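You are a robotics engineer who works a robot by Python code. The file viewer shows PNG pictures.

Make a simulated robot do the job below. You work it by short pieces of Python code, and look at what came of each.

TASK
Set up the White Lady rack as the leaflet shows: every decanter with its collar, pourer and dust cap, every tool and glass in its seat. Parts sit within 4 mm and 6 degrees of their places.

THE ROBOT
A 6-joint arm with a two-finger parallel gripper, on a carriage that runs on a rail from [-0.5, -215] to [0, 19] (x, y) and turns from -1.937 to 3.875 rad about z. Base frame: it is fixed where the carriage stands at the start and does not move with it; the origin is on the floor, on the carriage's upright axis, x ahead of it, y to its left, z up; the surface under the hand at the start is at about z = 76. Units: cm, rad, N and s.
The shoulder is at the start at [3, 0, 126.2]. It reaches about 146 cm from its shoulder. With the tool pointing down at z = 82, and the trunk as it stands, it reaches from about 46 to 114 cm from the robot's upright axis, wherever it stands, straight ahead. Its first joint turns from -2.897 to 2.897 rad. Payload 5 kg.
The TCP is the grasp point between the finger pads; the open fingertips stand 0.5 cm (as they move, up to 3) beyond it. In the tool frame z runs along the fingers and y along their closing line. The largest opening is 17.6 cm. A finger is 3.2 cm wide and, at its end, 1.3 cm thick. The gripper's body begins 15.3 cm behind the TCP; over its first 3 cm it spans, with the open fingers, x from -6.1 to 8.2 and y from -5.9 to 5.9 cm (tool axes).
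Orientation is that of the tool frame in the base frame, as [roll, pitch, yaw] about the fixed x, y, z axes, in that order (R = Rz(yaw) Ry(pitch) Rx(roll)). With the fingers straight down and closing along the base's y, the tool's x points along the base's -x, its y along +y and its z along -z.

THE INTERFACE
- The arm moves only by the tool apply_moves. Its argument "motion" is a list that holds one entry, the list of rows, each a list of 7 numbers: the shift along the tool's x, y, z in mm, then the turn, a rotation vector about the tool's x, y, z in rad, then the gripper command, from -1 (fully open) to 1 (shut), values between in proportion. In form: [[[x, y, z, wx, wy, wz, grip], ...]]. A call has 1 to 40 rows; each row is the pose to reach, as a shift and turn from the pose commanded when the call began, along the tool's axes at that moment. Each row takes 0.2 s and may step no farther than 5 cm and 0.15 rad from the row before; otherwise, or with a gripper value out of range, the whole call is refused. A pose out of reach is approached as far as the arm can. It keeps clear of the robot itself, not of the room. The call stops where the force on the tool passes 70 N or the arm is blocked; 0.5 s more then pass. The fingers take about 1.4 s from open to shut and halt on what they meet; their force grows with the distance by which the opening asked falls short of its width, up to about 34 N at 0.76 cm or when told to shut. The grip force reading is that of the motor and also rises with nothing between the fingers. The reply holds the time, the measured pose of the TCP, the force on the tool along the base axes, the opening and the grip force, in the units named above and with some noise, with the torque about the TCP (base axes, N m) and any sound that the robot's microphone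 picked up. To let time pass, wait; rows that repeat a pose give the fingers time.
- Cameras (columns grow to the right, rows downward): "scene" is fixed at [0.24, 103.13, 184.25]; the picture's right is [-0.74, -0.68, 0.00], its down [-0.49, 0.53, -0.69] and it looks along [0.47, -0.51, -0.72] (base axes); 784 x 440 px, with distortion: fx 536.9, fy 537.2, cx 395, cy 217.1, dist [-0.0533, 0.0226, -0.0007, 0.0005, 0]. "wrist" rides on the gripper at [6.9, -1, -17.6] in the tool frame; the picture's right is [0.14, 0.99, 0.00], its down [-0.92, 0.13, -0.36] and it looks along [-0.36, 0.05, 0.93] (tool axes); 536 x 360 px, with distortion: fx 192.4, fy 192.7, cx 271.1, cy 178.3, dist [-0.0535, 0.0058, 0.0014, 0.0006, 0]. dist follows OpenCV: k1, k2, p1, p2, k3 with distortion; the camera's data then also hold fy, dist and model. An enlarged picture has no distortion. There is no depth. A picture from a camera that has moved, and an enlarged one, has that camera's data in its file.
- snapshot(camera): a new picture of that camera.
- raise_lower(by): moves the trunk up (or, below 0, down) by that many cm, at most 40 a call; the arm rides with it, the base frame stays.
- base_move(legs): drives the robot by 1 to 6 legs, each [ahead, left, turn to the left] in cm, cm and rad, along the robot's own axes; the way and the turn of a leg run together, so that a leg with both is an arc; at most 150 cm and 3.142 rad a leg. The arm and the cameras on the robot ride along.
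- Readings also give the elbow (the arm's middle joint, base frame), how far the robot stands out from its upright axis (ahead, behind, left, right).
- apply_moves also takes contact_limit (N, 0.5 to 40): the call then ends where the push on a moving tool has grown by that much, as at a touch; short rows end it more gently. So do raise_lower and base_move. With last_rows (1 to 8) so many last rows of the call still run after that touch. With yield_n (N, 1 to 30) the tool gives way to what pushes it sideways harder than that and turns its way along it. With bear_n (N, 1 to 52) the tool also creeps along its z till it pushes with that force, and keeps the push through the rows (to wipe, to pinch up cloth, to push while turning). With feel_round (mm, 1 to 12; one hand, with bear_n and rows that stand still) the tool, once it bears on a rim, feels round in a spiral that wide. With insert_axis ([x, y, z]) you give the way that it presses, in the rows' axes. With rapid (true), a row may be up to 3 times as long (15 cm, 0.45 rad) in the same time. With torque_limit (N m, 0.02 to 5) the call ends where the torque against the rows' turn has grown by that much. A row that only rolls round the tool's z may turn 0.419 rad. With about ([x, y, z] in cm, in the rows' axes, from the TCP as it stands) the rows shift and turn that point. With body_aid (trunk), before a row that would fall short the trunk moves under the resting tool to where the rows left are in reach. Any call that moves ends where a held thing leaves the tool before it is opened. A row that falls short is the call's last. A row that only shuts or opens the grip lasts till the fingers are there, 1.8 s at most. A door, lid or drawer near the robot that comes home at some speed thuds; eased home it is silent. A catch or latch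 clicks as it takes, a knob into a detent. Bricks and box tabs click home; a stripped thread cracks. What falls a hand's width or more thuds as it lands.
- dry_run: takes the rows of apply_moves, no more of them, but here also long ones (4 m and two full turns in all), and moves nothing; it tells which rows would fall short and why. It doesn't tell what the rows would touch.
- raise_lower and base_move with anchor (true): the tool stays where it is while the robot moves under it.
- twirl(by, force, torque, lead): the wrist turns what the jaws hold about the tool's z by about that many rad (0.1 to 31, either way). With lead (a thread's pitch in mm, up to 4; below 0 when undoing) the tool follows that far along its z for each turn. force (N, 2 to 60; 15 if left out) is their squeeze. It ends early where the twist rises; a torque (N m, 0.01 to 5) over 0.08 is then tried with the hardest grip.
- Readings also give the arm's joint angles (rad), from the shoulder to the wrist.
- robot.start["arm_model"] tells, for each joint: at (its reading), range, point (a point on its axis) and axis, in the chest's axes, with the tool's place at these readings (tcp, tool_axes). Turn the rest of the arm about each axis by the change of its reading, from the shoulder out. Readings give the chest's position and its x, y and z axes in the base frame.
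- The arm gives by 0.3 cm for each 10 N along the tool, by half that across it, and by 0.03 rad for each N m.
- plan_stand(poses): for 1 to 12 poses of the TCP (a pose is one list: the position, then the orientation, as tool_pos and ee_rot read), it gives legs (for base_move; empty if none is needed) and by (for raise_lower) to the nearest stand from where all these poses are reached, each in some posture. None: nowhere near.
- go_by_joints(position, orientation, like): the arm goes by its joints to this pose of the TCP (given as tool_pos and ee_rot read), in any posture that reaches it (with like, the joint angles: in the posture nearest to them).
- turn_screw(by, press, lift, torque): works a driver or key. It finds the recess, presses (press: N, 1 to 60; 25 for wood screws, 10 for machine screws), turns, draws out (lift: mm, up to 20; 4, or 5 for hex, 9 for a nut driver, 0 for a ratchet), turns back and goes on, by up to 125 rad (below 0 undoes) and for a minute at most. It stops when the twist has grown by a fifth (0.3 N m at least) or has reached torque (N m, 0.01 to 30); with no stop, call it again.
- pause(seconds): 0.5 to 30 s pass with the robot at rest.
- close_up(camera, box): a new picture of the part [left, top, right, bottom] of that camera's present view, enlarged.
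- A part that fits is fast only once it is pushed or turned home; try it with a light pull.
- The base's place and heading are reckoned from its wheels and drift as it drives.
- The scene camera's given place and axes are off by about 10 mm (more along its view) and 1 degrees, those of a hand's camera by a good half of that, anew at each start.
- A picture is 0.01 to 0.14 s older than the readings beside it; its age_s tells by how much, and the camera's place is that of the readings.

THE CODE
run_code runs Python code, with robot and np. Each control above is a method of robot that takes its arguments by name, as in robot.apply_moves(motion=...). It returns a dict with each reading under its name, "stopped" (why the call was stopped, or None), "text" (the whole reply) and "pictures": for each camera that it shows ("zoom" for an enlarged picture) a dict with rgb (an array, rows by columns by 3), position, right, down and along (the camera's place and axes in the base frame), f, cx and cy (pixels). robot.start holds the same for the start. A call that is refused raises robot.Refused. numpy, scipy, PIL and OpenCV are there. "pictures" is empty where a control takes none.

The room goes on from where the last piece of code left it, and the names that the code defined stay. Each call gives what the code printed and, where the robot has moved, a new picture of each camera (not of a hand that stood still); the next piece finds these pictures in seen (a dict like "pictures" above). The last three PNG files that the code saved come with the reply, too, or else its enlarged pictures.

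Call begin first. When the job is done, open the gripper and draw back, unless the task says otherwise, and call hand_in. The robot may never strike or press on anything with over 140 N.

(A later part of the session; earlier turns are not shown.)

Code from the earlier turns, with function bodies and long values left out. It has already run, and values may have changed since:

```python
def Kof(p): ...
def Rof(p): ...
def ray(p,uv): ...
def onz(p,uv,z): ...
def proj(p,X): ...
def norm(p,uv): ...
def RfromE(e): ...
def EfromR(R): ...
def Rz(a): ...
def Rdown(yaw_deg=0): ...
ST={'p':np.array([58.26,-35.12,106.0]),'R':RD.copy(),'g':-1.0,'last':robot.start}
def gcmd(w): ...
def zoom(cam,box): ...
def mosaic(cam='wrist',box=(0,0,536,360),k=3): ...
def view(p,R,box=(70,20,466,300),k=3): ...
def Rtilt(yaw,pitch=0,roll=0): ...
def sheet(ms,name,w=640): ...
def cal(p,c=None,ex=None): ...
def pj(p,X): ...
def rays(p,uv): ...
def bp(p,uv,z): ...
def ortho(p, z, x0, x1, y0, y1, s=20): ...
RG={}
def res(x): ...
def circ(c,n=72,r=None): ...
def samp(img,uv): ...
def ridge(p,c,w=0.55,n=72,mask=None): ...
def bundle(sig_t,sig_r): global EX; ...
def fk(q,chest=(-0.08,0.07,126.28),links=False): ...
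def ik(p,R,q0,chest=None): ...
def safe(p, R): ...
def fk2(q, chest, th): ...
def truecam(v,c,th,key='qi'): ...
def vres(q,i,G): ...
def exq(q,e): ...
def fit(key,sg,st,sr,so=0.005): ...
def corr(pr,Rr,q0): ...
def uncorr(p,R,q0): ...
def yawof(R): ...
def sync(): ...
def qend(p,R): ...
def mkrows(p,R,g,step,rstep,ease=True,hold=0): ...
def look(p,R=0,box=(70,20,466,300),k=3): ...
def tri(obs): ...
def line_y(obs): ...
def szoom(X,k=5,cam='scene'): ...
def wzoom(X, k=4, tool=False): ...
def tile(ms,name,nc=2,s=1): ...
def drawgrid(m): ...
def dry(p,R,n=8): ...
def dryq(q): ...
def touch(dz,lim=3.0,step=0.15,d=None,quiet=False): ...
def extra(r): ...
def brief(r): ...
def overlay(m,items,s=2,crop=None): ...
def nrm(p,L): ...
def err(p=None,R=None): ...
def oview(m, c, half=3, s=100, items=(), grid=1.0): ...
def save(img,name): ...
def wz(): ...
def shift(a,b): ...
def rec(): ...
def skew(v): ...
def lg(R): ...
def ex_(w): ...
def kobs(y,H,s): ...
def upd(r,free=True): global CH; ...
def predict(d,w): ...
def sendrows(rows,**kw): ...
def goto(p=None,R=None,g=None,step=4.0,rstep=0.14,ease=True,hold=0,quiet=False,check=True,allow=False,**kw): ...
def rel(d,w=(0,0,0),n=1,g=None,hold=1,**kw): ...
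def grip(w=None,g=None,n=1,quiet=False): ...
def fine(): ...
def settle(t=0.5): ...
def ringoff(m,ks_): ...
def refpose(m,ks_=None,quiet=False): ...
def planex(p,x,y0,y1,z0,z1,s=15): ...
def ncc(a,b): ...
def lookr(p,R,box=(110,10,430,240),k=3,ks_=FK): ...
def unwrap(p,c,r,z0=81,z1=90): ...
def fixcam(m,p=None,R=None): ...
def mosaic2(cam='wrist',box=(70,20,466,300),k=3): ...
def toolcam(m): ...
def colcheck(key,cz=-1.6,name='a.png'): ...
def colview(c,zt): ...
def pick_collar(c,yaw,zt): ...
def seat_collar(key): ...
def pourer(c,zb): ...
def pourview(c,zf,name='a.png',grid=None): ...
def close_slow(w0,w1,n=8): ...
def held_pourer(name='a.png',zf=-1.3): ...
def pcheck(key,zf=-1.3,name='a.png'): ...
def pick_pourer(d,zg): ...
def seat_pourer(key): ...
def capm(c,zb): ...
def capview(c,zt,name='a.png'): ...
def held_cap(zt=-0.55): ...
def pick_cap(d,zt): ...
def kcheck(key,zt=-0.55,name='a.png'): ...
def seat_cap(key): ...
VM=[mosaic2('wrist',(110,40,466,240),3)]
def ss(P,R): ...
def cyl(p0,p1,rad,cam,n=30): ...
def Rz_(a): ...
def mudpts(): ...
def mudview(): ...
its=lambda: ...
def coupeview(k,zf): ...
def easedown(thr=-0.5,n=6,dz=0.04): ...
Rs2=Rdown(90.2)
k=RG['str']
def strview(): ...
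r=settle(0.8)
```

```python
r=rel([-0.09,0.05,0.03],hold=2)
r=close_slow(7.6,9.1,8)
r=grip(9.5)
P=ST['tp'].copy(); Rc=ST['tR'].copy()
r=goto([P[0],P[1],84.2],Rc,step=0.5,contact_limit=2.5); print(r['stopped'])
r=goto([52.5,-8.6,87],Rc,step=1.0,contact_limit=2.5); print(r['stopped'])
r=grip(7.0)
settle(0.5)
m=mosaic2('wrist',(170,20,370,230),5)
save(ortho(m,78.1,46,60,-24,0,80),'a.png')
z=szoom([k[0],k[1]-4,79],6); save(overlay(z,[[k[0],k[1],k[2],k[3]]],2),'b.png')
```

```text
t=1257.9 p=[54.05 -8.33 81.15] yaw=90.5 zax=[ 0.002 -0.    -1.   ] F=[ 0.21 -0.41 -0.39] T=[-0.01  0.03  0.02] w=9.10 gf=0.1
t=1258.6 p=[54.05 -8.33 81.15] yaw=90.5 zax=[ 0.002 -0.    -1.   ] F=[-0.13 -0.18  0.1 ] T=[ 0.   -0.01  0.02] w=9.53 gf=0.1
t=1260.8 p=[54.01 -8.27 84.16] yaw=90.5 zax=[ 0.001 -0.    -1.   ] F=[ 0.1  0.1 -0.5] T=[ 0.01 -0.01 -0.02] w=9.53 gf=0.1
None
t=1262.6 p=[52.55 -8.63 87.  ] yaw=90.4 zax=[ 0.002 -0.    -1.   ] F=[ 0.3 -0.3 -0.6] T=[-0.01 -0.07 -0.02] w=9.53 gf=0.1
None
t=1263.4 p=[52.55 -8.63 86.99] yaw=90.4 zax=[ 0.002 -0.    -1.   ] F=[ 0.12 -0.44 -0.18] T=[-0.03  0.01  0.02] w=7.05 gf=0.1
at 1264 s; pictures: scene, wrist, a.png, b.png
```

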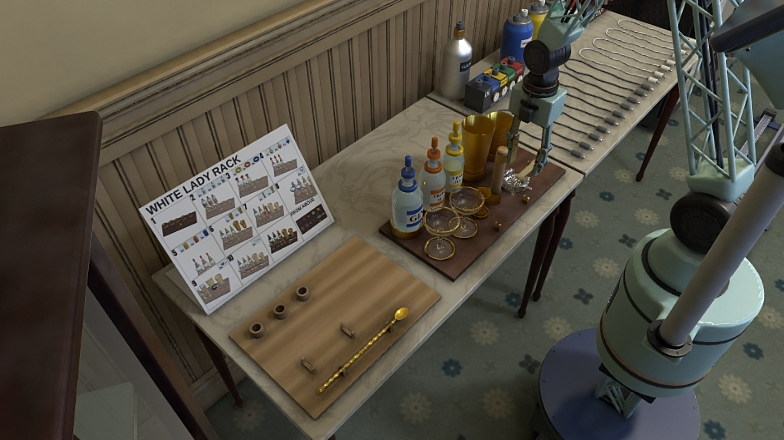

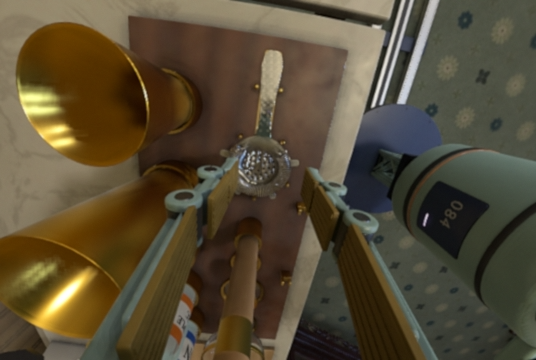

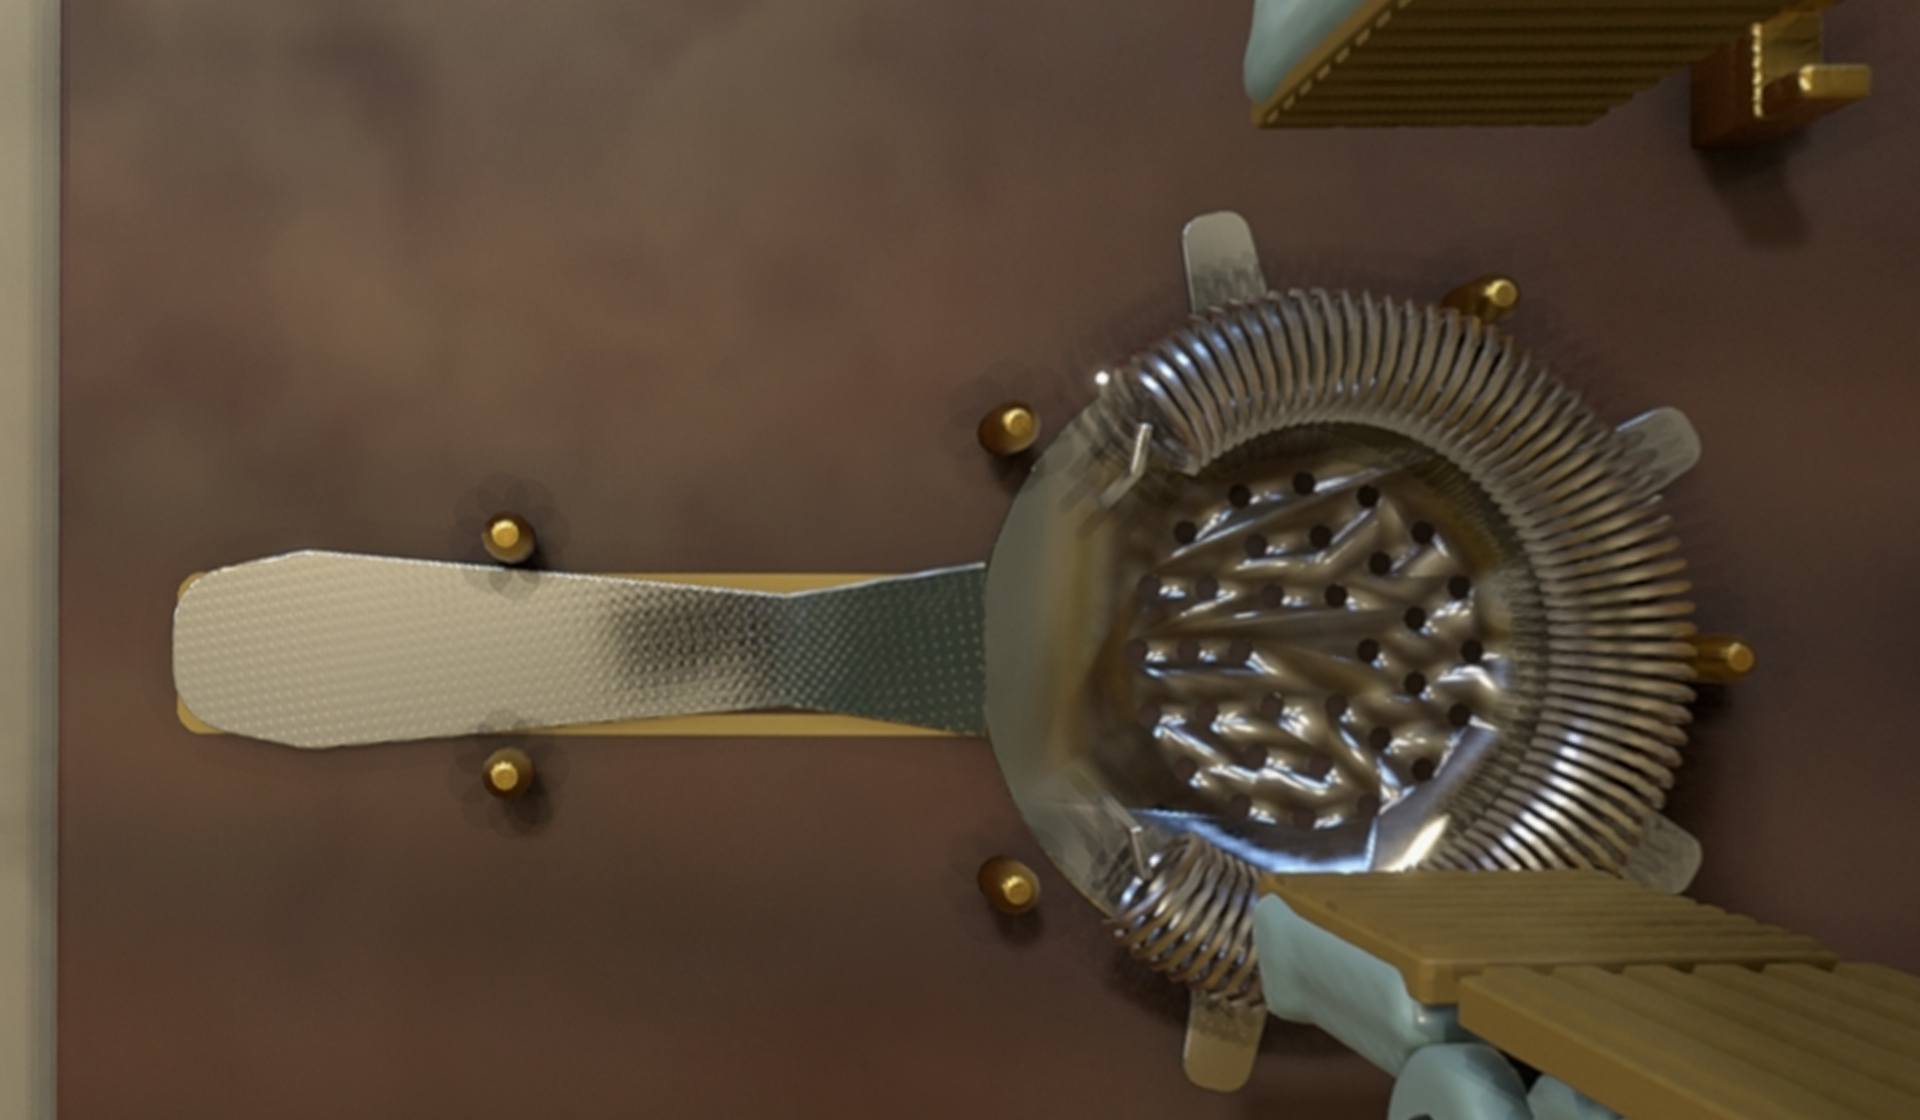

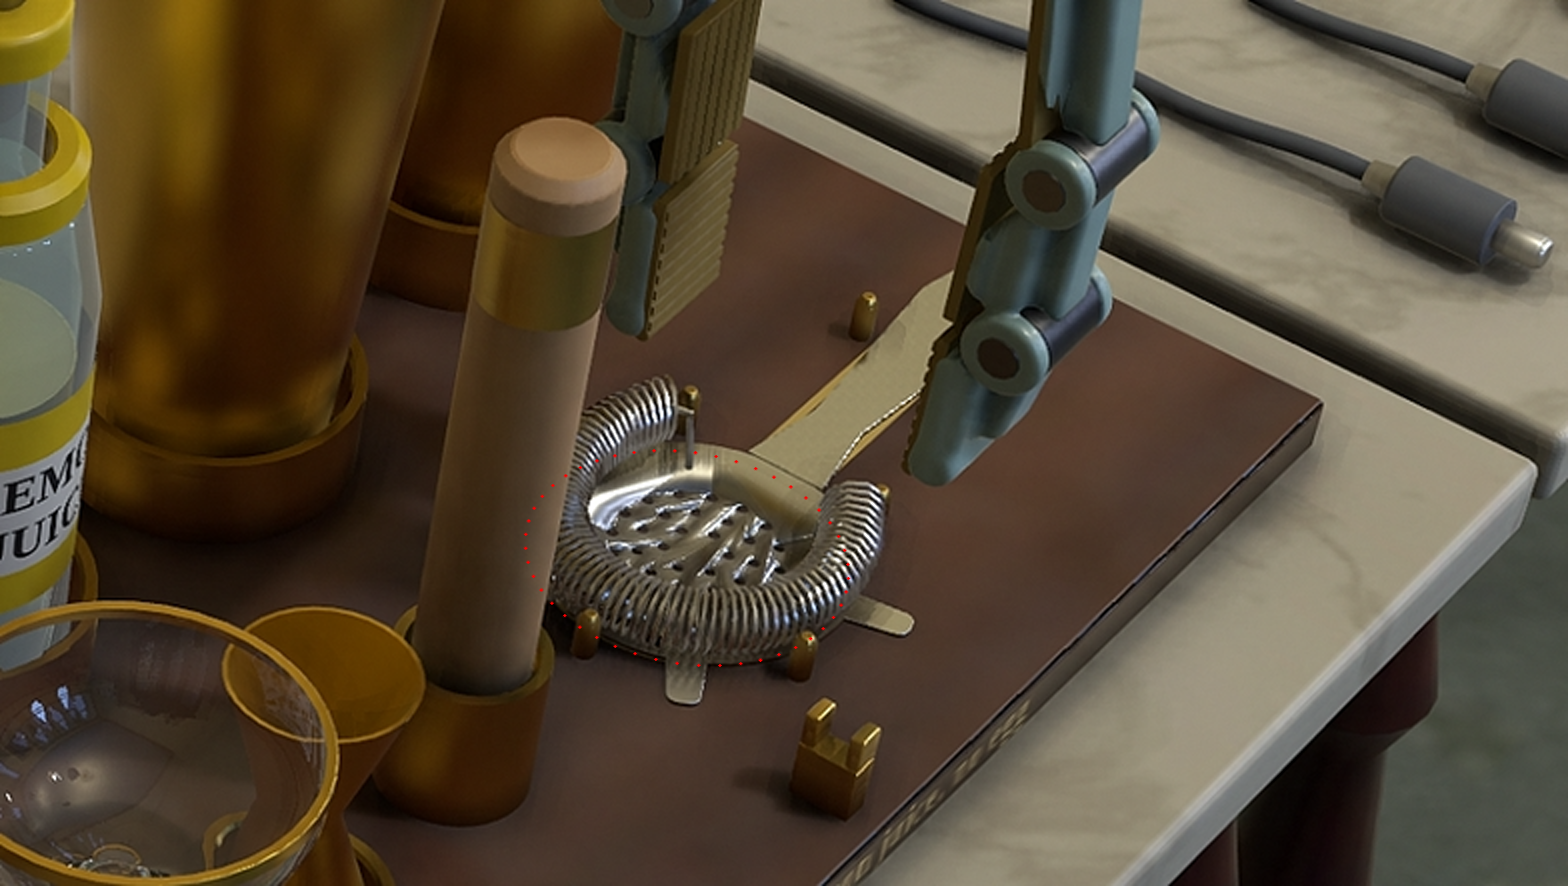

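View /workdir/runs/start0/leaf2.png

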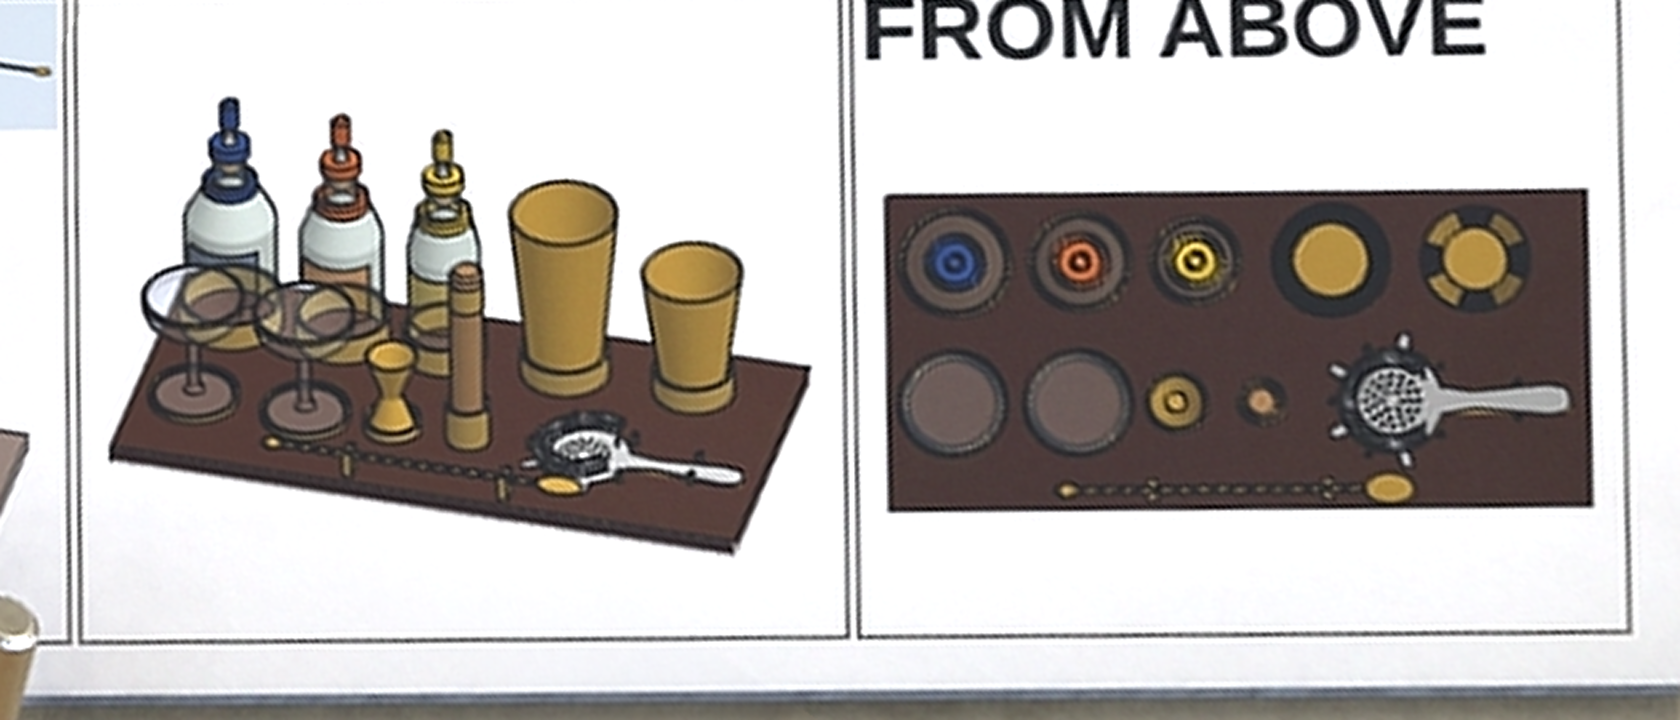

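View /workdir/runs/start0/leaf3.png

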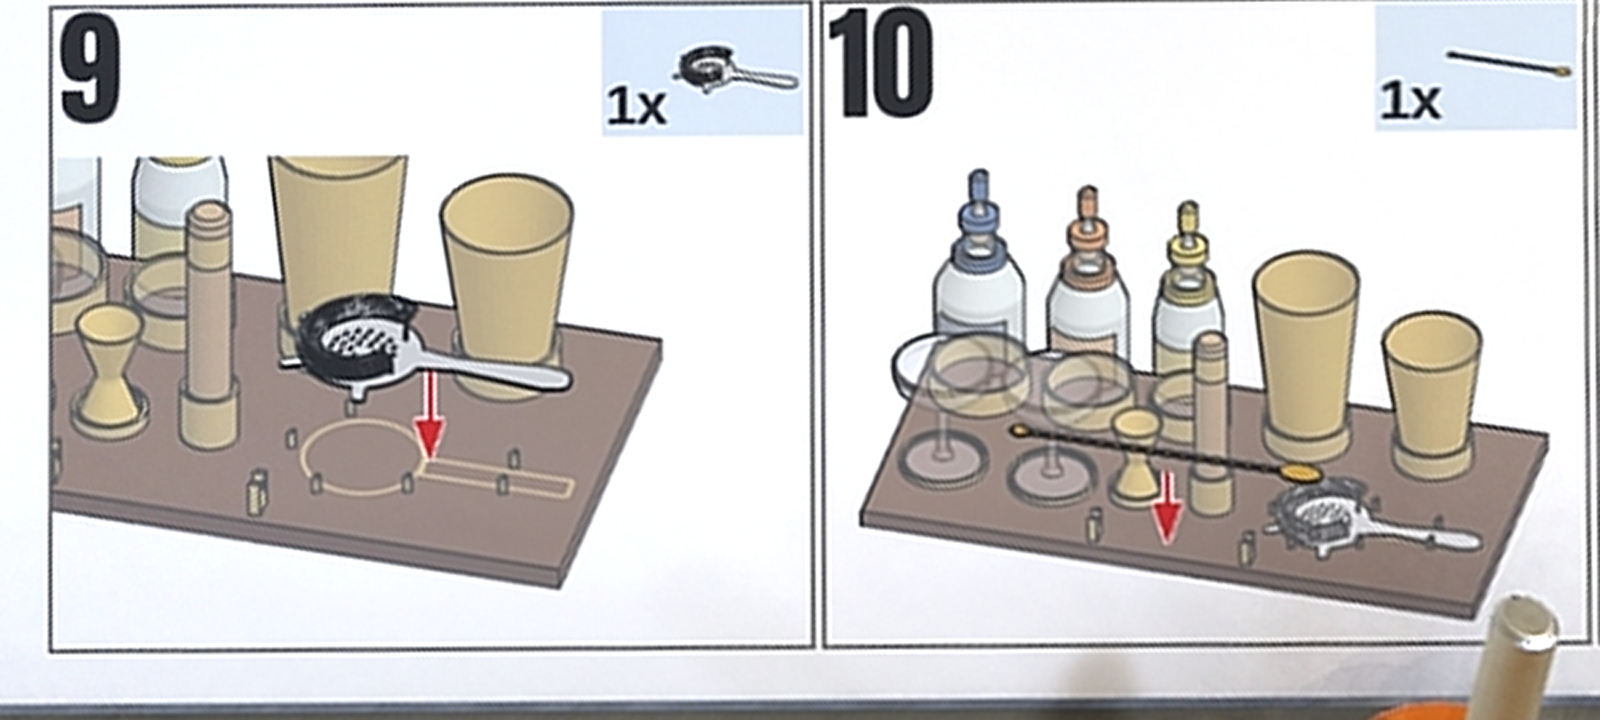

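```python
r=goto([52.5,-8.6,108],Rdown(90),step=2.5)
r=goto([62,2,110],Rdown(60),step=3.5)
r=goto([74,42,110],Rdown(0),step=4)
r=goto([77,43.5,84],Rdown(0),step=3,g=gcmd(13))
settle(0.5)
m=mosaic2('wrist',(180,130,360,300),5)
save(m['rgb'],'a.png')
```

```text
t=1266.8 p=[ 52.51  -8.62 108.07] yaw=90.0 zax=[-0.002 -0.002 -1.   ] F=[-0.6  0.2  0.2] T=[ 0.01 -0.04  0.  ] w=7.05 gf=0.1
t=1268.7 p=[ 62.04   2.04 110.01] yaw=60.0 zax=[-0. -0. -1.] F=[ 0.  -0.6  0.8] T=[ 0.02 -0.02 -0.01] w=7.05 gf=0.1
t=1272.4 p=[ 74.05  42.04 110.01] yaw=-0.1 zax=[-0.002 -0.001 -1.   ] F=[-0.6  0.2  0.1] T=[-0.03  0.02 -0.03] w=7.05 gf=0.0
t=1275.6 p=[76.97 43.48 83.9 ] yaw=-0.1 zax=[-0.003 -0.001 -1.   ] F=[ 0.3  0.2 -0.2] T=[-0.01  0.02 -0.01] w=13.03 gf=0.1
at 1276 s; pictures: scene, wrist, a.png
```

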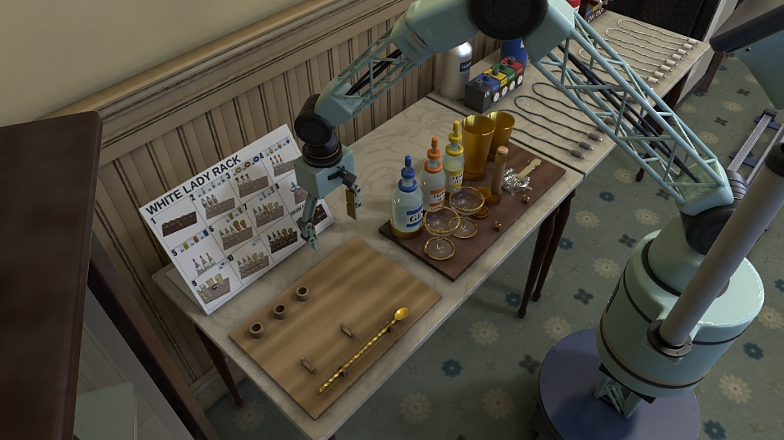

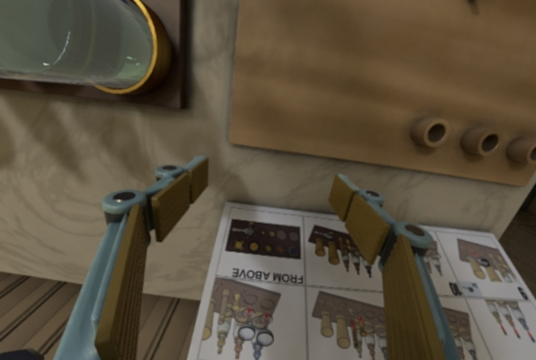

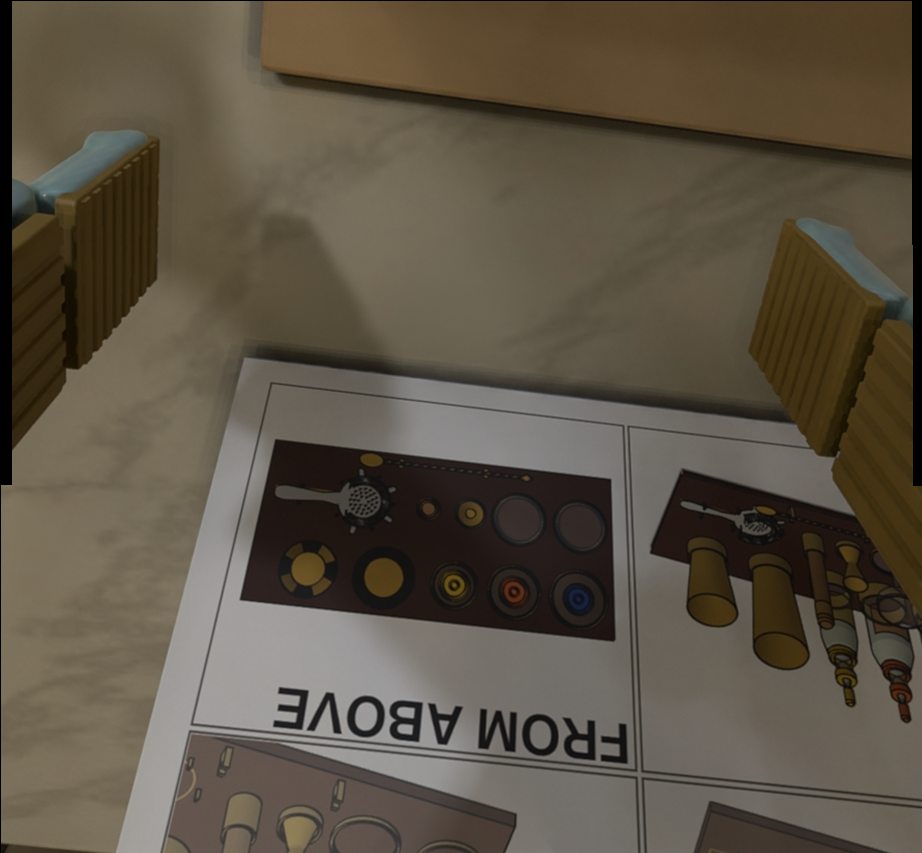

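```python
import cv2
ps=[robot.close_up(camera='wrist',box=[220,207,310,267])['pictures']['zoom'] for i in range(8)]
av=np.mean([p['rgb'].astype(float) for p in ps],0)
print(av.shape)
big=cv2.resize(av,None,fx=3.5,fy=3.5,interpolation=cv2.INTER_CUBIC)
big=np.clip((big/140)**0.7*255,0,255).astype(np.uint8)
save(big,'a.png')
```

```text
(357, 536, 3)
at 1276 s; pictures: a.png
```

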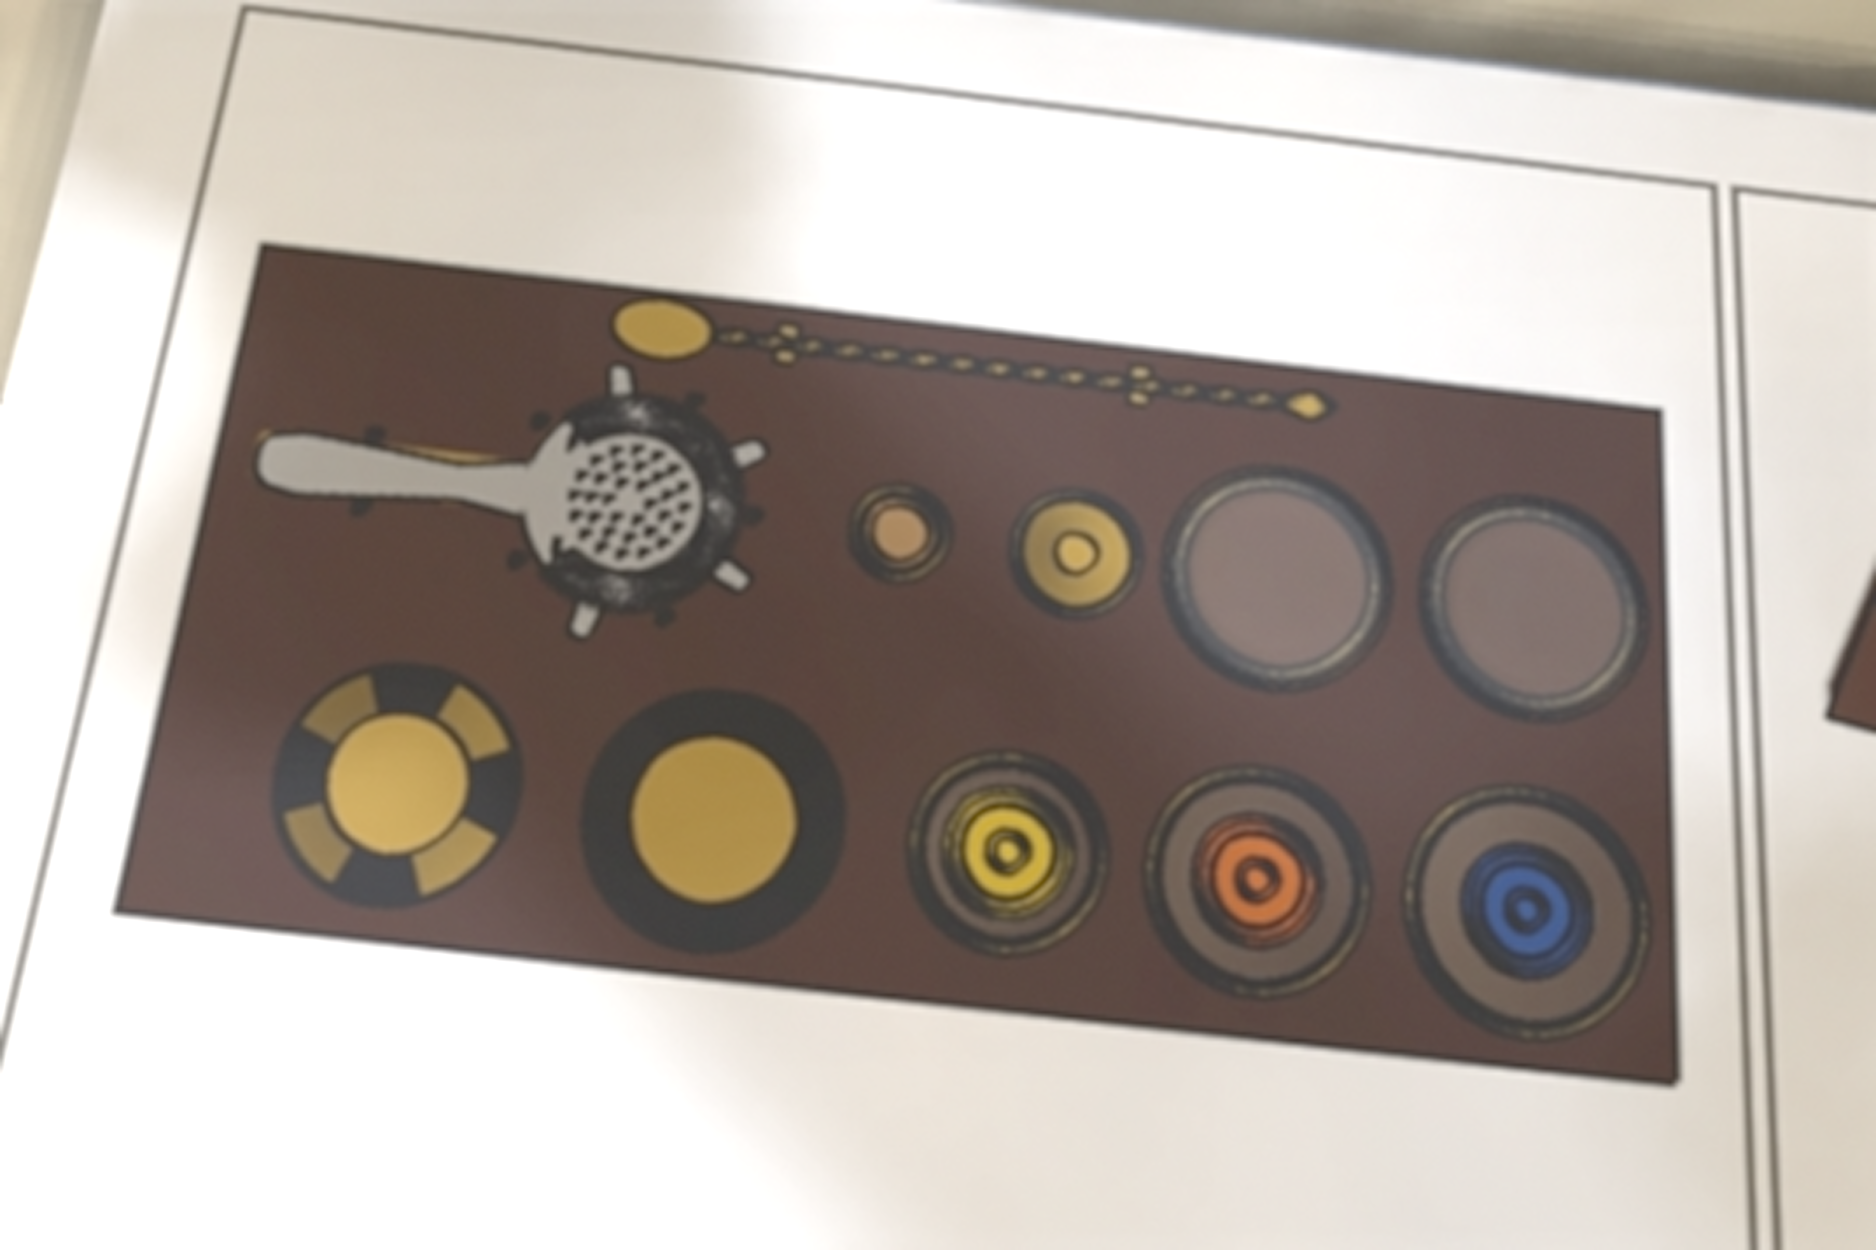

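```python
src=np.array([(899,532),(1077,552),(1278,578),(1535,607),(398,783),(714,819),(1008,850),(1258,880),(1527,910),(787,342),(1139,385)],float)
dst=np.array([RG[x][:2] for x in ['mud','jig','cA','cB','tinS','tinL','lemon','triple','gin']]+[(47.28,-2.5),(47.32,11.5)],float)
H,_=cv2.findHomography(src,dst,0)
def hm(p): q=H@np.array([*p,1.]); return q[:2]/q[2]
print(np.round(np.array([hm(p) for p in src])-dst,2).T)
s=60; x0,y0=44.5,-12
A=np.array([[0,s,-y0*s],[s,0,-x0*s],[0,0,1.]])
w=cv2.warpPerspective(big,A@H,(33*s,6*s),flags=cv2.INTER_CUBIC)
for yy in range(-12,22): cv2.line(w,((yy-y0)*s,0),((yy-y0)*s,25),(255,0,0),1); cv2.putText(w,str(yy),((yy-y0)*s+2,40),0,0.5,(255,0,0),1)
# real spoon from two board views
sp=[]
for mm in VM:
    o=ortho(mm,79.4,44.7,50.7,45,78,s); sp.append(np.clip(o.astype(float)*1.6,0,255).astype(np.uint8))
for o in sp:
    for yy in range(45,78): cv2.line(o,((yy-45)*s,0),((yy-45)*s,25),(255,0,0),1); cv2.putText(o,str(yy),((yy-45)*s+2,40),0,0.5,(255,0,0),1)
save(np.vstack([w]+[o[:,:w.shape[1]] for o in sp]),'a.png')
```

```text
[[ 0.03 -0.03  0.07  0.02  0.02  0.02 -0.05  0.   -0.02 -0.04 -0.02]
 [-0.02  0.02  0.02  0.02  0.    0.   -0.03  0.01  0.01  0.05 -0.07]]
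at 1276 s; pictures: a.png
```

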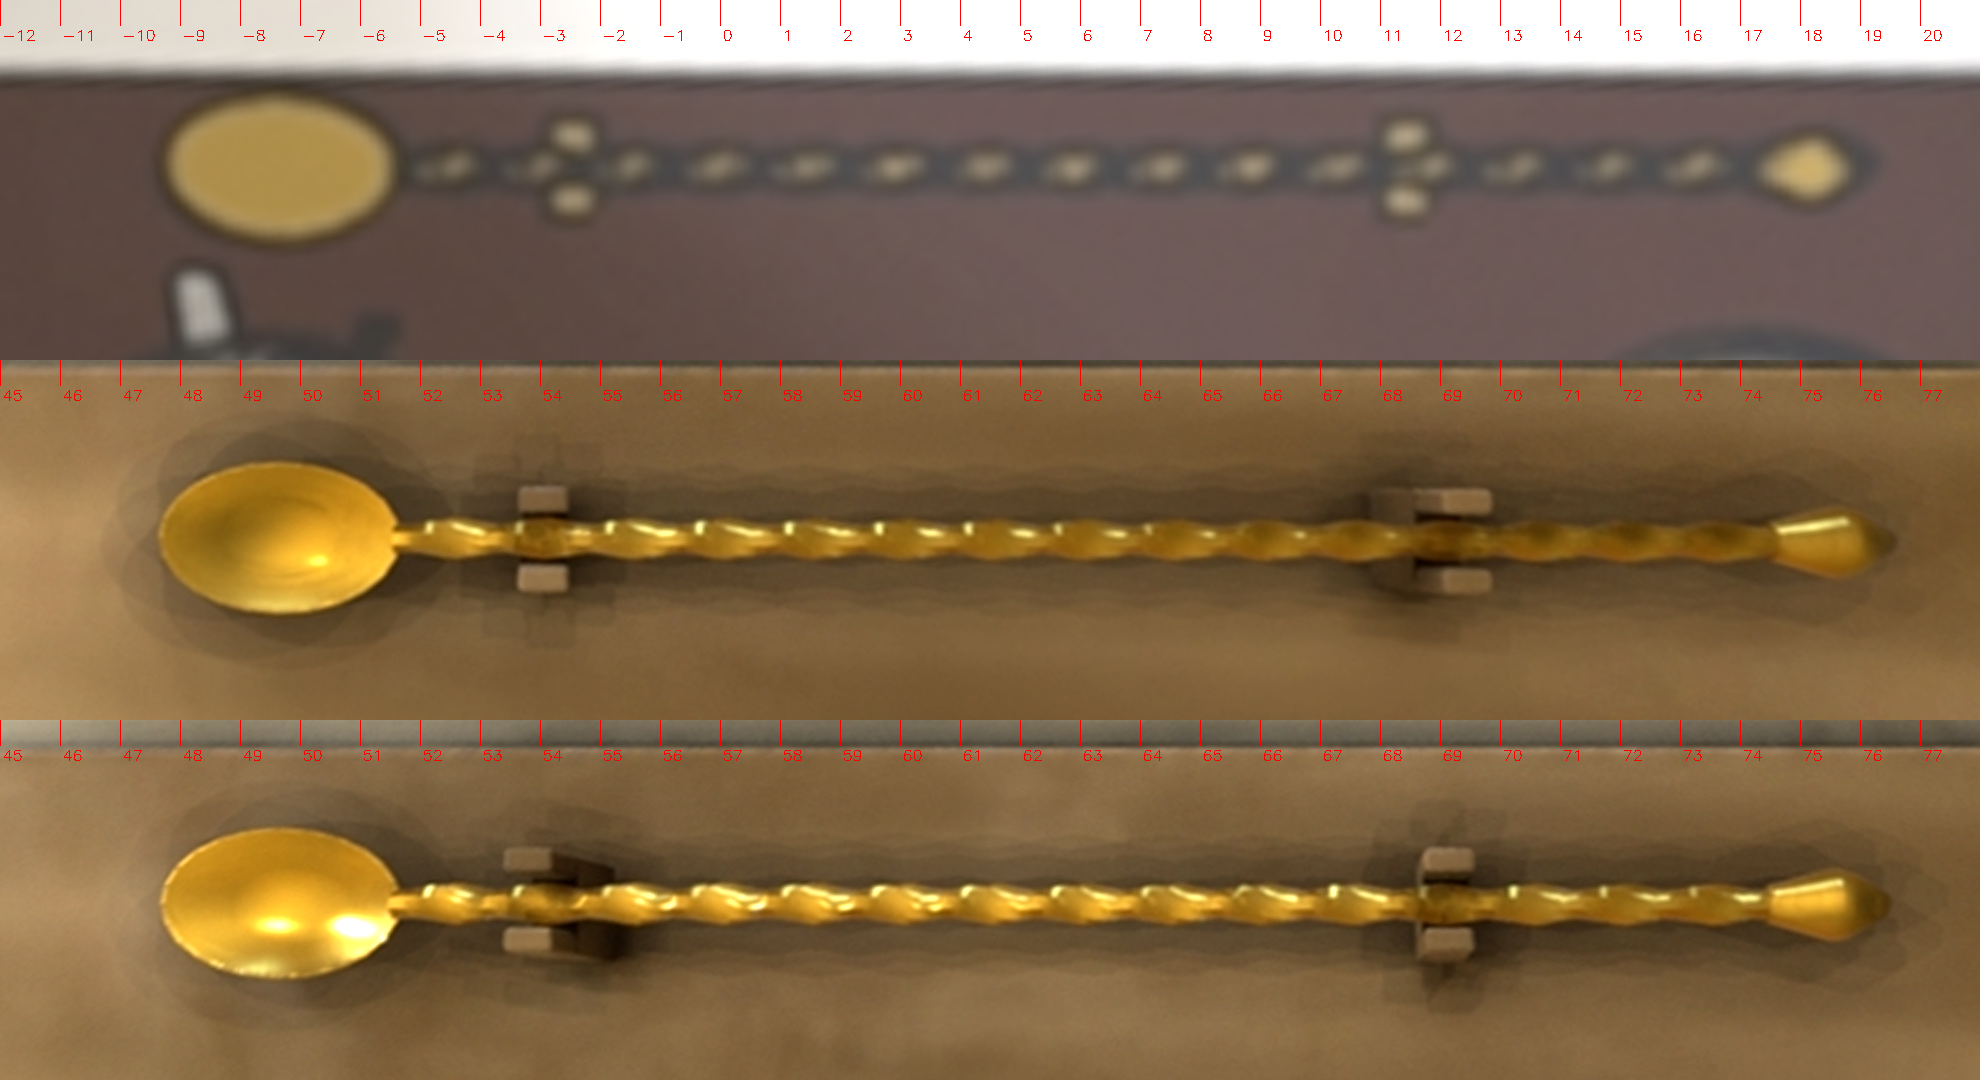

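```python
Rsp=Rtilt(-90.18,35,0)
Cs=np.array([47.7,62.6,79.45]); Psp=Cs-Rsp[:,2]*2.1
Cr=np.array([47.3,5.44,79.77]); Prk=Cr-Rsp[:,2]*2.1
print(Psp,Prk)
for P in [Psp,Psp+[0,0,5],[50,55,94],[52,45,94],[52,35,94],[50,35,94],[48,35,94],[50,25,94],[48,25,94],[47.3,15,94],[47.3,4.2,94],[47.3,4.2,88],Prk]:
    print(np.round(P,1),ss(P,Rsp))
```

```text
[47.696 61.395 81.17 ] [47.296  4.235 81.49 ]
[47.7 61.4 81.2] (True, array([-0.76,  0.69,  0.  ,  2.18,  1.94,  0.46,  0.45]), 0.45)
[47.7 61.4 86.2] (True, array([-0.76,  0.61,  0.  ,  2.17,  1.77,  0.44,  0.64]), 0.44)
[50 55 94] (True, array([-0.65,  0.47,  0.  ,  2.19,  1.43,  0.48,  0.91]), 0.48)
[52 45 94] (True, array([-0.49,  0.44,  0.  ,  2.27,  1.38,  0.54,  0.8 ]), 0.54)
[52 35 94] (True, array([-0.31,  0.4 ,  0.  ,  2.35,  1.32,  0.6 ,  0.69]), 0.6)
[50 35 94] (True, array([-0.33,  0.39,  0.  ,  2.39,  1.36,  0.59,  0.65]), 0.59)
[48 35 94] (True, array([-0.34,  0.37,  0.  ,  2.43,  1.4 ,  0.58,  0.61]), 0.58)
[50 25 94] (True, array([-0.13,  0.37,  0.  ,  2.44,  1.23,  0.65,  0.57]), 0.64)
[48 25 94] (True, array([-0.13,  0.35,  0.  ,  2.48,  1.27,  0.64,  0.54]), 0.62)
[47.3 15.  94. ] (True, array([0.09, 0.35, 0.  , 2.49, 1.1 , 0.7 , 0.48]), 0.65)
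[47.3  4.2 94. ] (True, array([0.32, 0.36, 0.  , 2.45, 0.9 , 0.77, 0.46]), 0.67)
[47.3  4.2 88. ] (True, array([0.32, 0.48, 0.  , 2.48, 1.04, 0.69, 0.27]), 0.62)
[47.3  4.2 81.5] (True, array([0.32, 0.62, 0.  , 2.5 , 1.22, 0.62, 0.04]), 0.56)
at 1276 s; pictures: none, as the robot has not moved
```

```python
r=goto([75,45,95],Rdown(0),step=3,g=gcmd(2.6))
r=goto([56,58,95],Rdown(-90),step=4)
r=goto(Psp-Rsp[:,2]*9,Rsp,step=2.5,rstep=0.1)
r=goto(Psp-Rsp[:,2]*3,Rsp,step=1.2,contact_limit=3)
settle(0.5)
m=mosaic2('wrist',(220,20,330,340),5)
msp_pre=m
def spview(m,z,y0,x0=44.5,s=60):
    o=ortho(m,z,x0,x0+6,y0,y0+33,s); o=np.ascontiguousarray(np.clip(o.astype(float)*1.5,0,255).astype(np.uint8))
    for yy in range(int(y0),int(y0)+33):
        u=int((yy-y0)*s); cv2.line(o,(u,0),(u,25),(255,0,0),1); cv2.putText(o,str(yy),(u+2,40),0,0.5,(255,0,0),1)
    return o
save(spview(m,79.45,45,44.7),'a.png')
save(m['rgb'],'b.png')
```

```text
t=1277.7 p=[75.   44.96 95.04] yaw=0.2 zax=[-0.    -0.002 -1.   ] F=[ 0.  -0.1 -1. ] T=[-0.01  0.05 -0.04] w=2.64 gf=0.0
t=1281.5 p=[55.86 57.95 95.08] yaw=-90.0 zax=[ 0.005  0.002 -1.   ] F=[-0.7  0.5  0.6] T=[-0.06 -0.02  0.03] w=2.64 gf=0.1
t=1283.9 p=[47.74 56.27 88.57] yaw=-90.2 zax=[ 0.006  0.575 -0.818] F=[ 0.5  0.6 -0.6] T=[ 0.02 -0.03  0.02] w=2.64 gf=0.1
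t=1286.9 p=[47.67 59.67 83.63] yaw=-90.2 zax=[ 0.003  0.574 -0.819] F=[0.4 0.4 0. ] T=[ 0.04  0.   -0.01] w=2.64 gf=0.0
at 1287 s; pictures: scene, wrist, a.png, b.png
```

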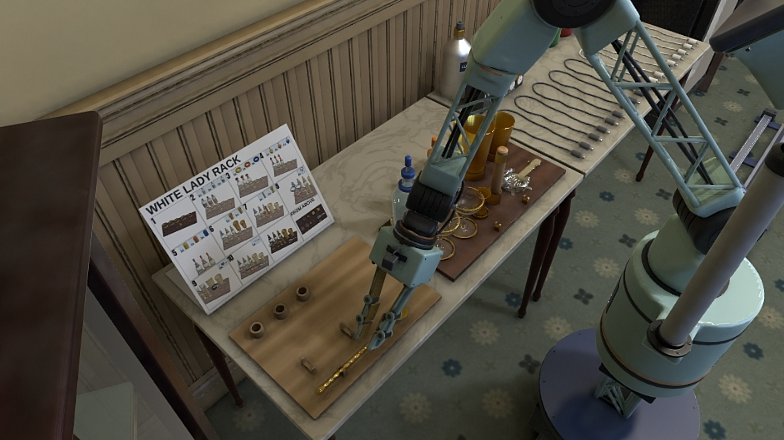

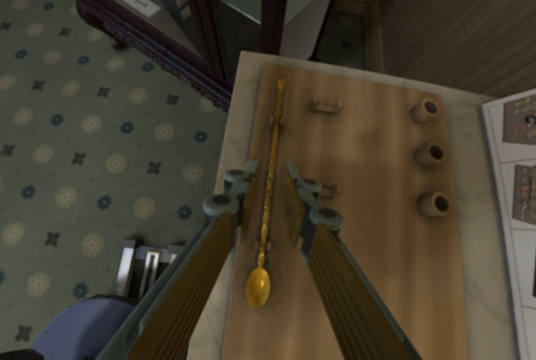

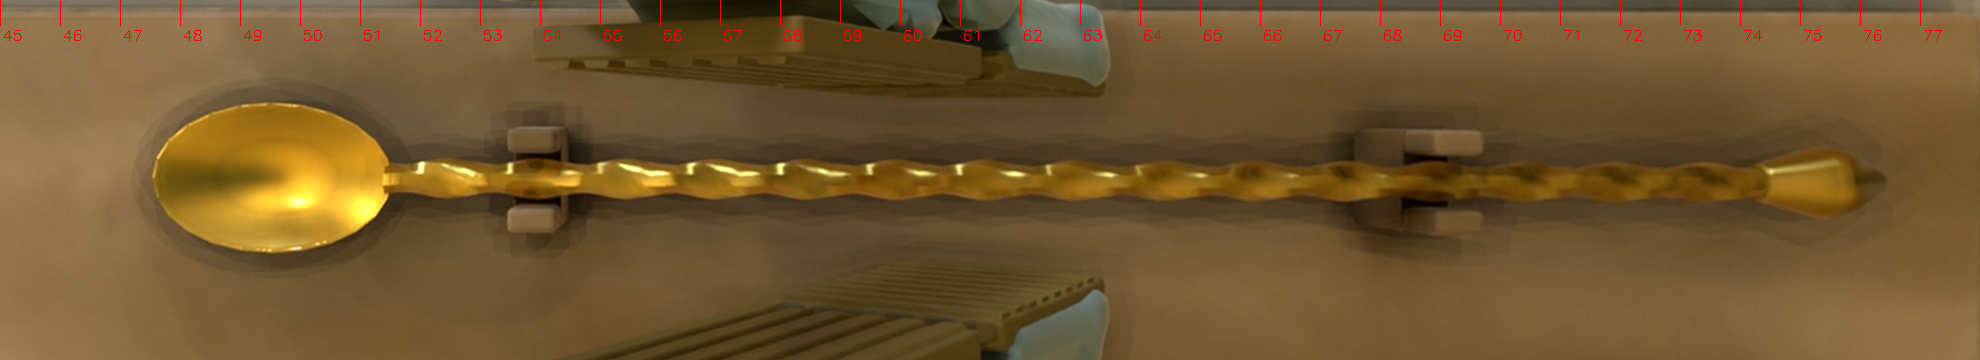

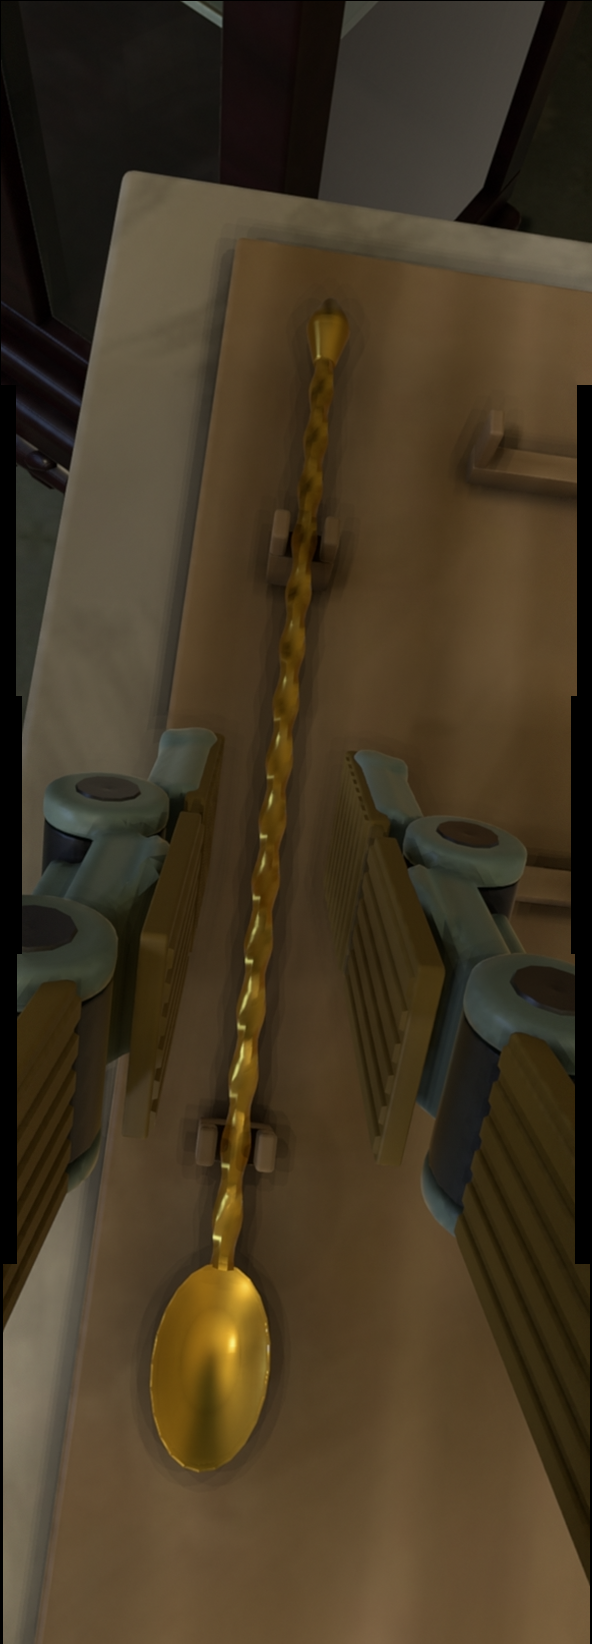

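```python
Psp=np.array([47.70,62.5,79.45])-Rsp[:,2]*2.1
r=goto(Psp,Rsp,step=0.5,contact_limit=2.5); print(r['stopped'])
r=grip(1.4)
m=mosaic2('wrist',(220,20,330,350),5)
a=spview(m,79.45,45,44.7)
z=szoom([47.7,62,80],6); save(z['rgb'],'b.png')
save(a,'a.png')
```

```text
t=1289.7 p=[47.65 61.29 81.08] yaw=-90.3 zax=[ 0.003  0.574 -0.819] F=[ 0.4  0.1 -0.3] T=[-0.01  0.    0.  ] w=2.64 gf=0.1
None
t=1290.2 p=[47.66 61.28 81.08] yaw=-89.9 zax=[-0.     0.574 -0.819] F=[0.14 0.15 0.15] T=[-0.02  0.03  0.03] w=1.39 gf=0.1
at 1290 s; pictures: scene, wrist, b.png, a.png
```

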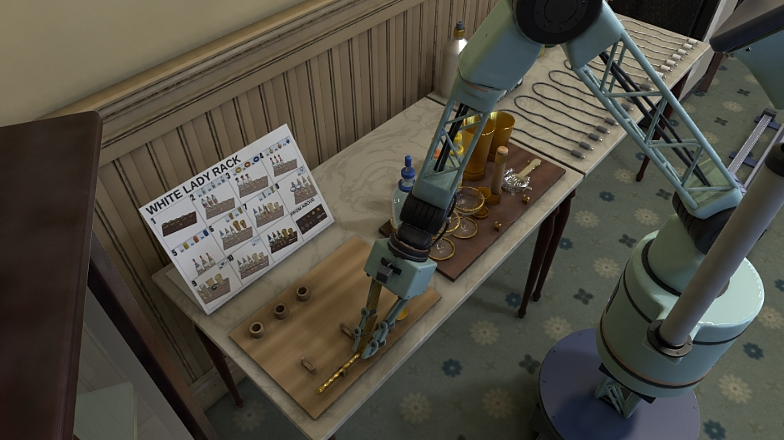

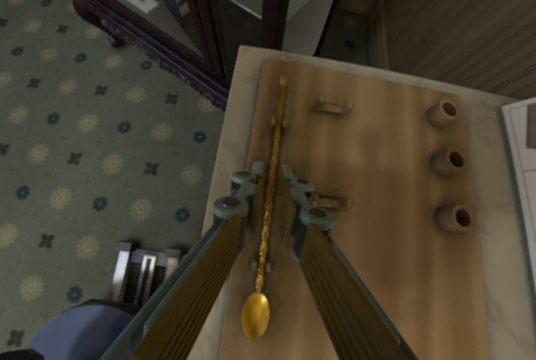

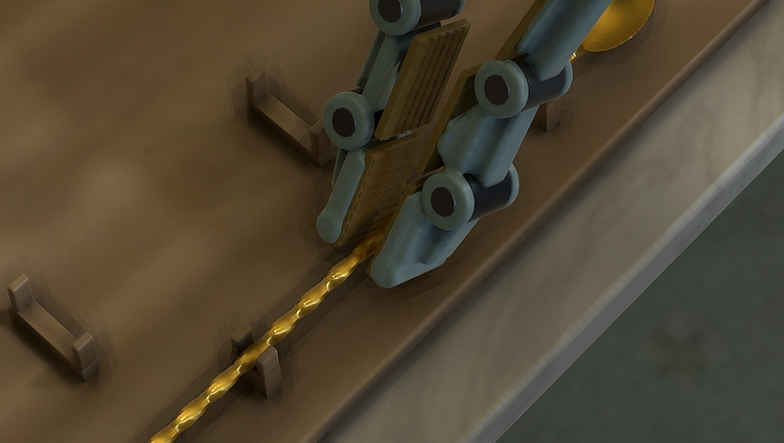

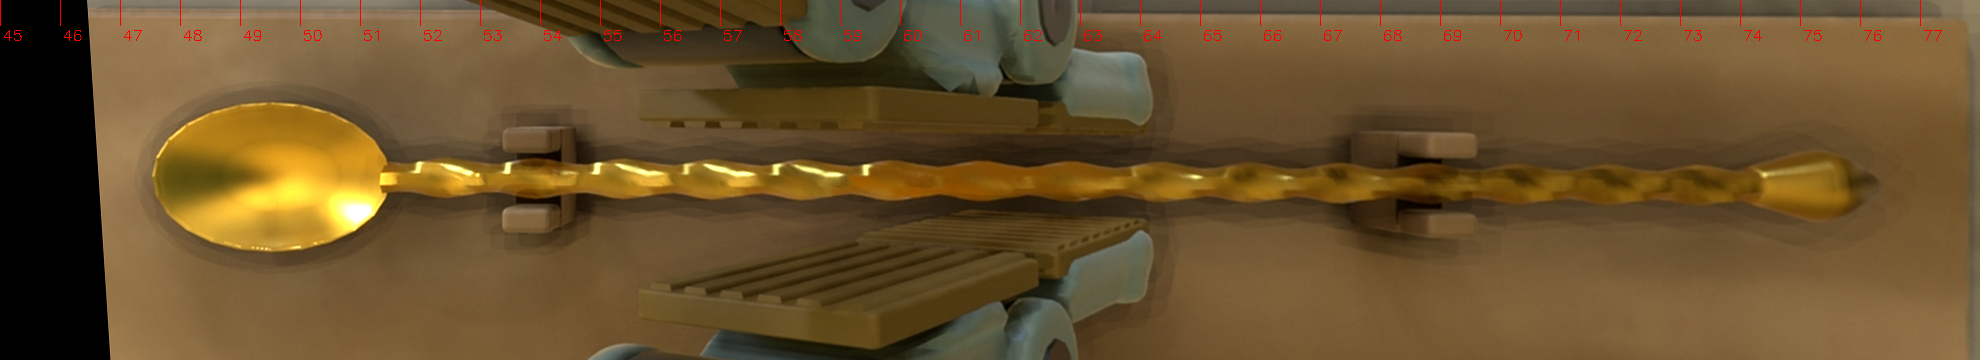

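```python
r=rel([0.09,0,0],hold=2)
mb=mosaic2('wrist',(220,20,330,350),5)
r=close_slow(1.4,0.0,10)
r=settle(0.6); print(brief(r))
msp0=mosaic2('wrist',(220,20,330,350),5)
save(np.vstack([spview(mb,79.45,45,44.7),spview(msp0,79.45,45,44.7)]),'a.png')
```

```text
t=1294.1 p=[47.73 61.3  81.16] yaw=-89.9 zax=[-0.001  0.573 -0.819] F=[0.23 0.28 0.01] T=[-0.01  0.02  0.04] w=0.59 gf=31.5
t=1294.7 p=[47.73 61.3  81.16] yaw=-89.9 zax=[-0.001  0.573 -0.819] F=[0.12 0.04 0.18] T=[-0.05  0.01  0.02] w=0.59 gf=31.6
at 1295 s; pictures: scene, wrist, a.png
```

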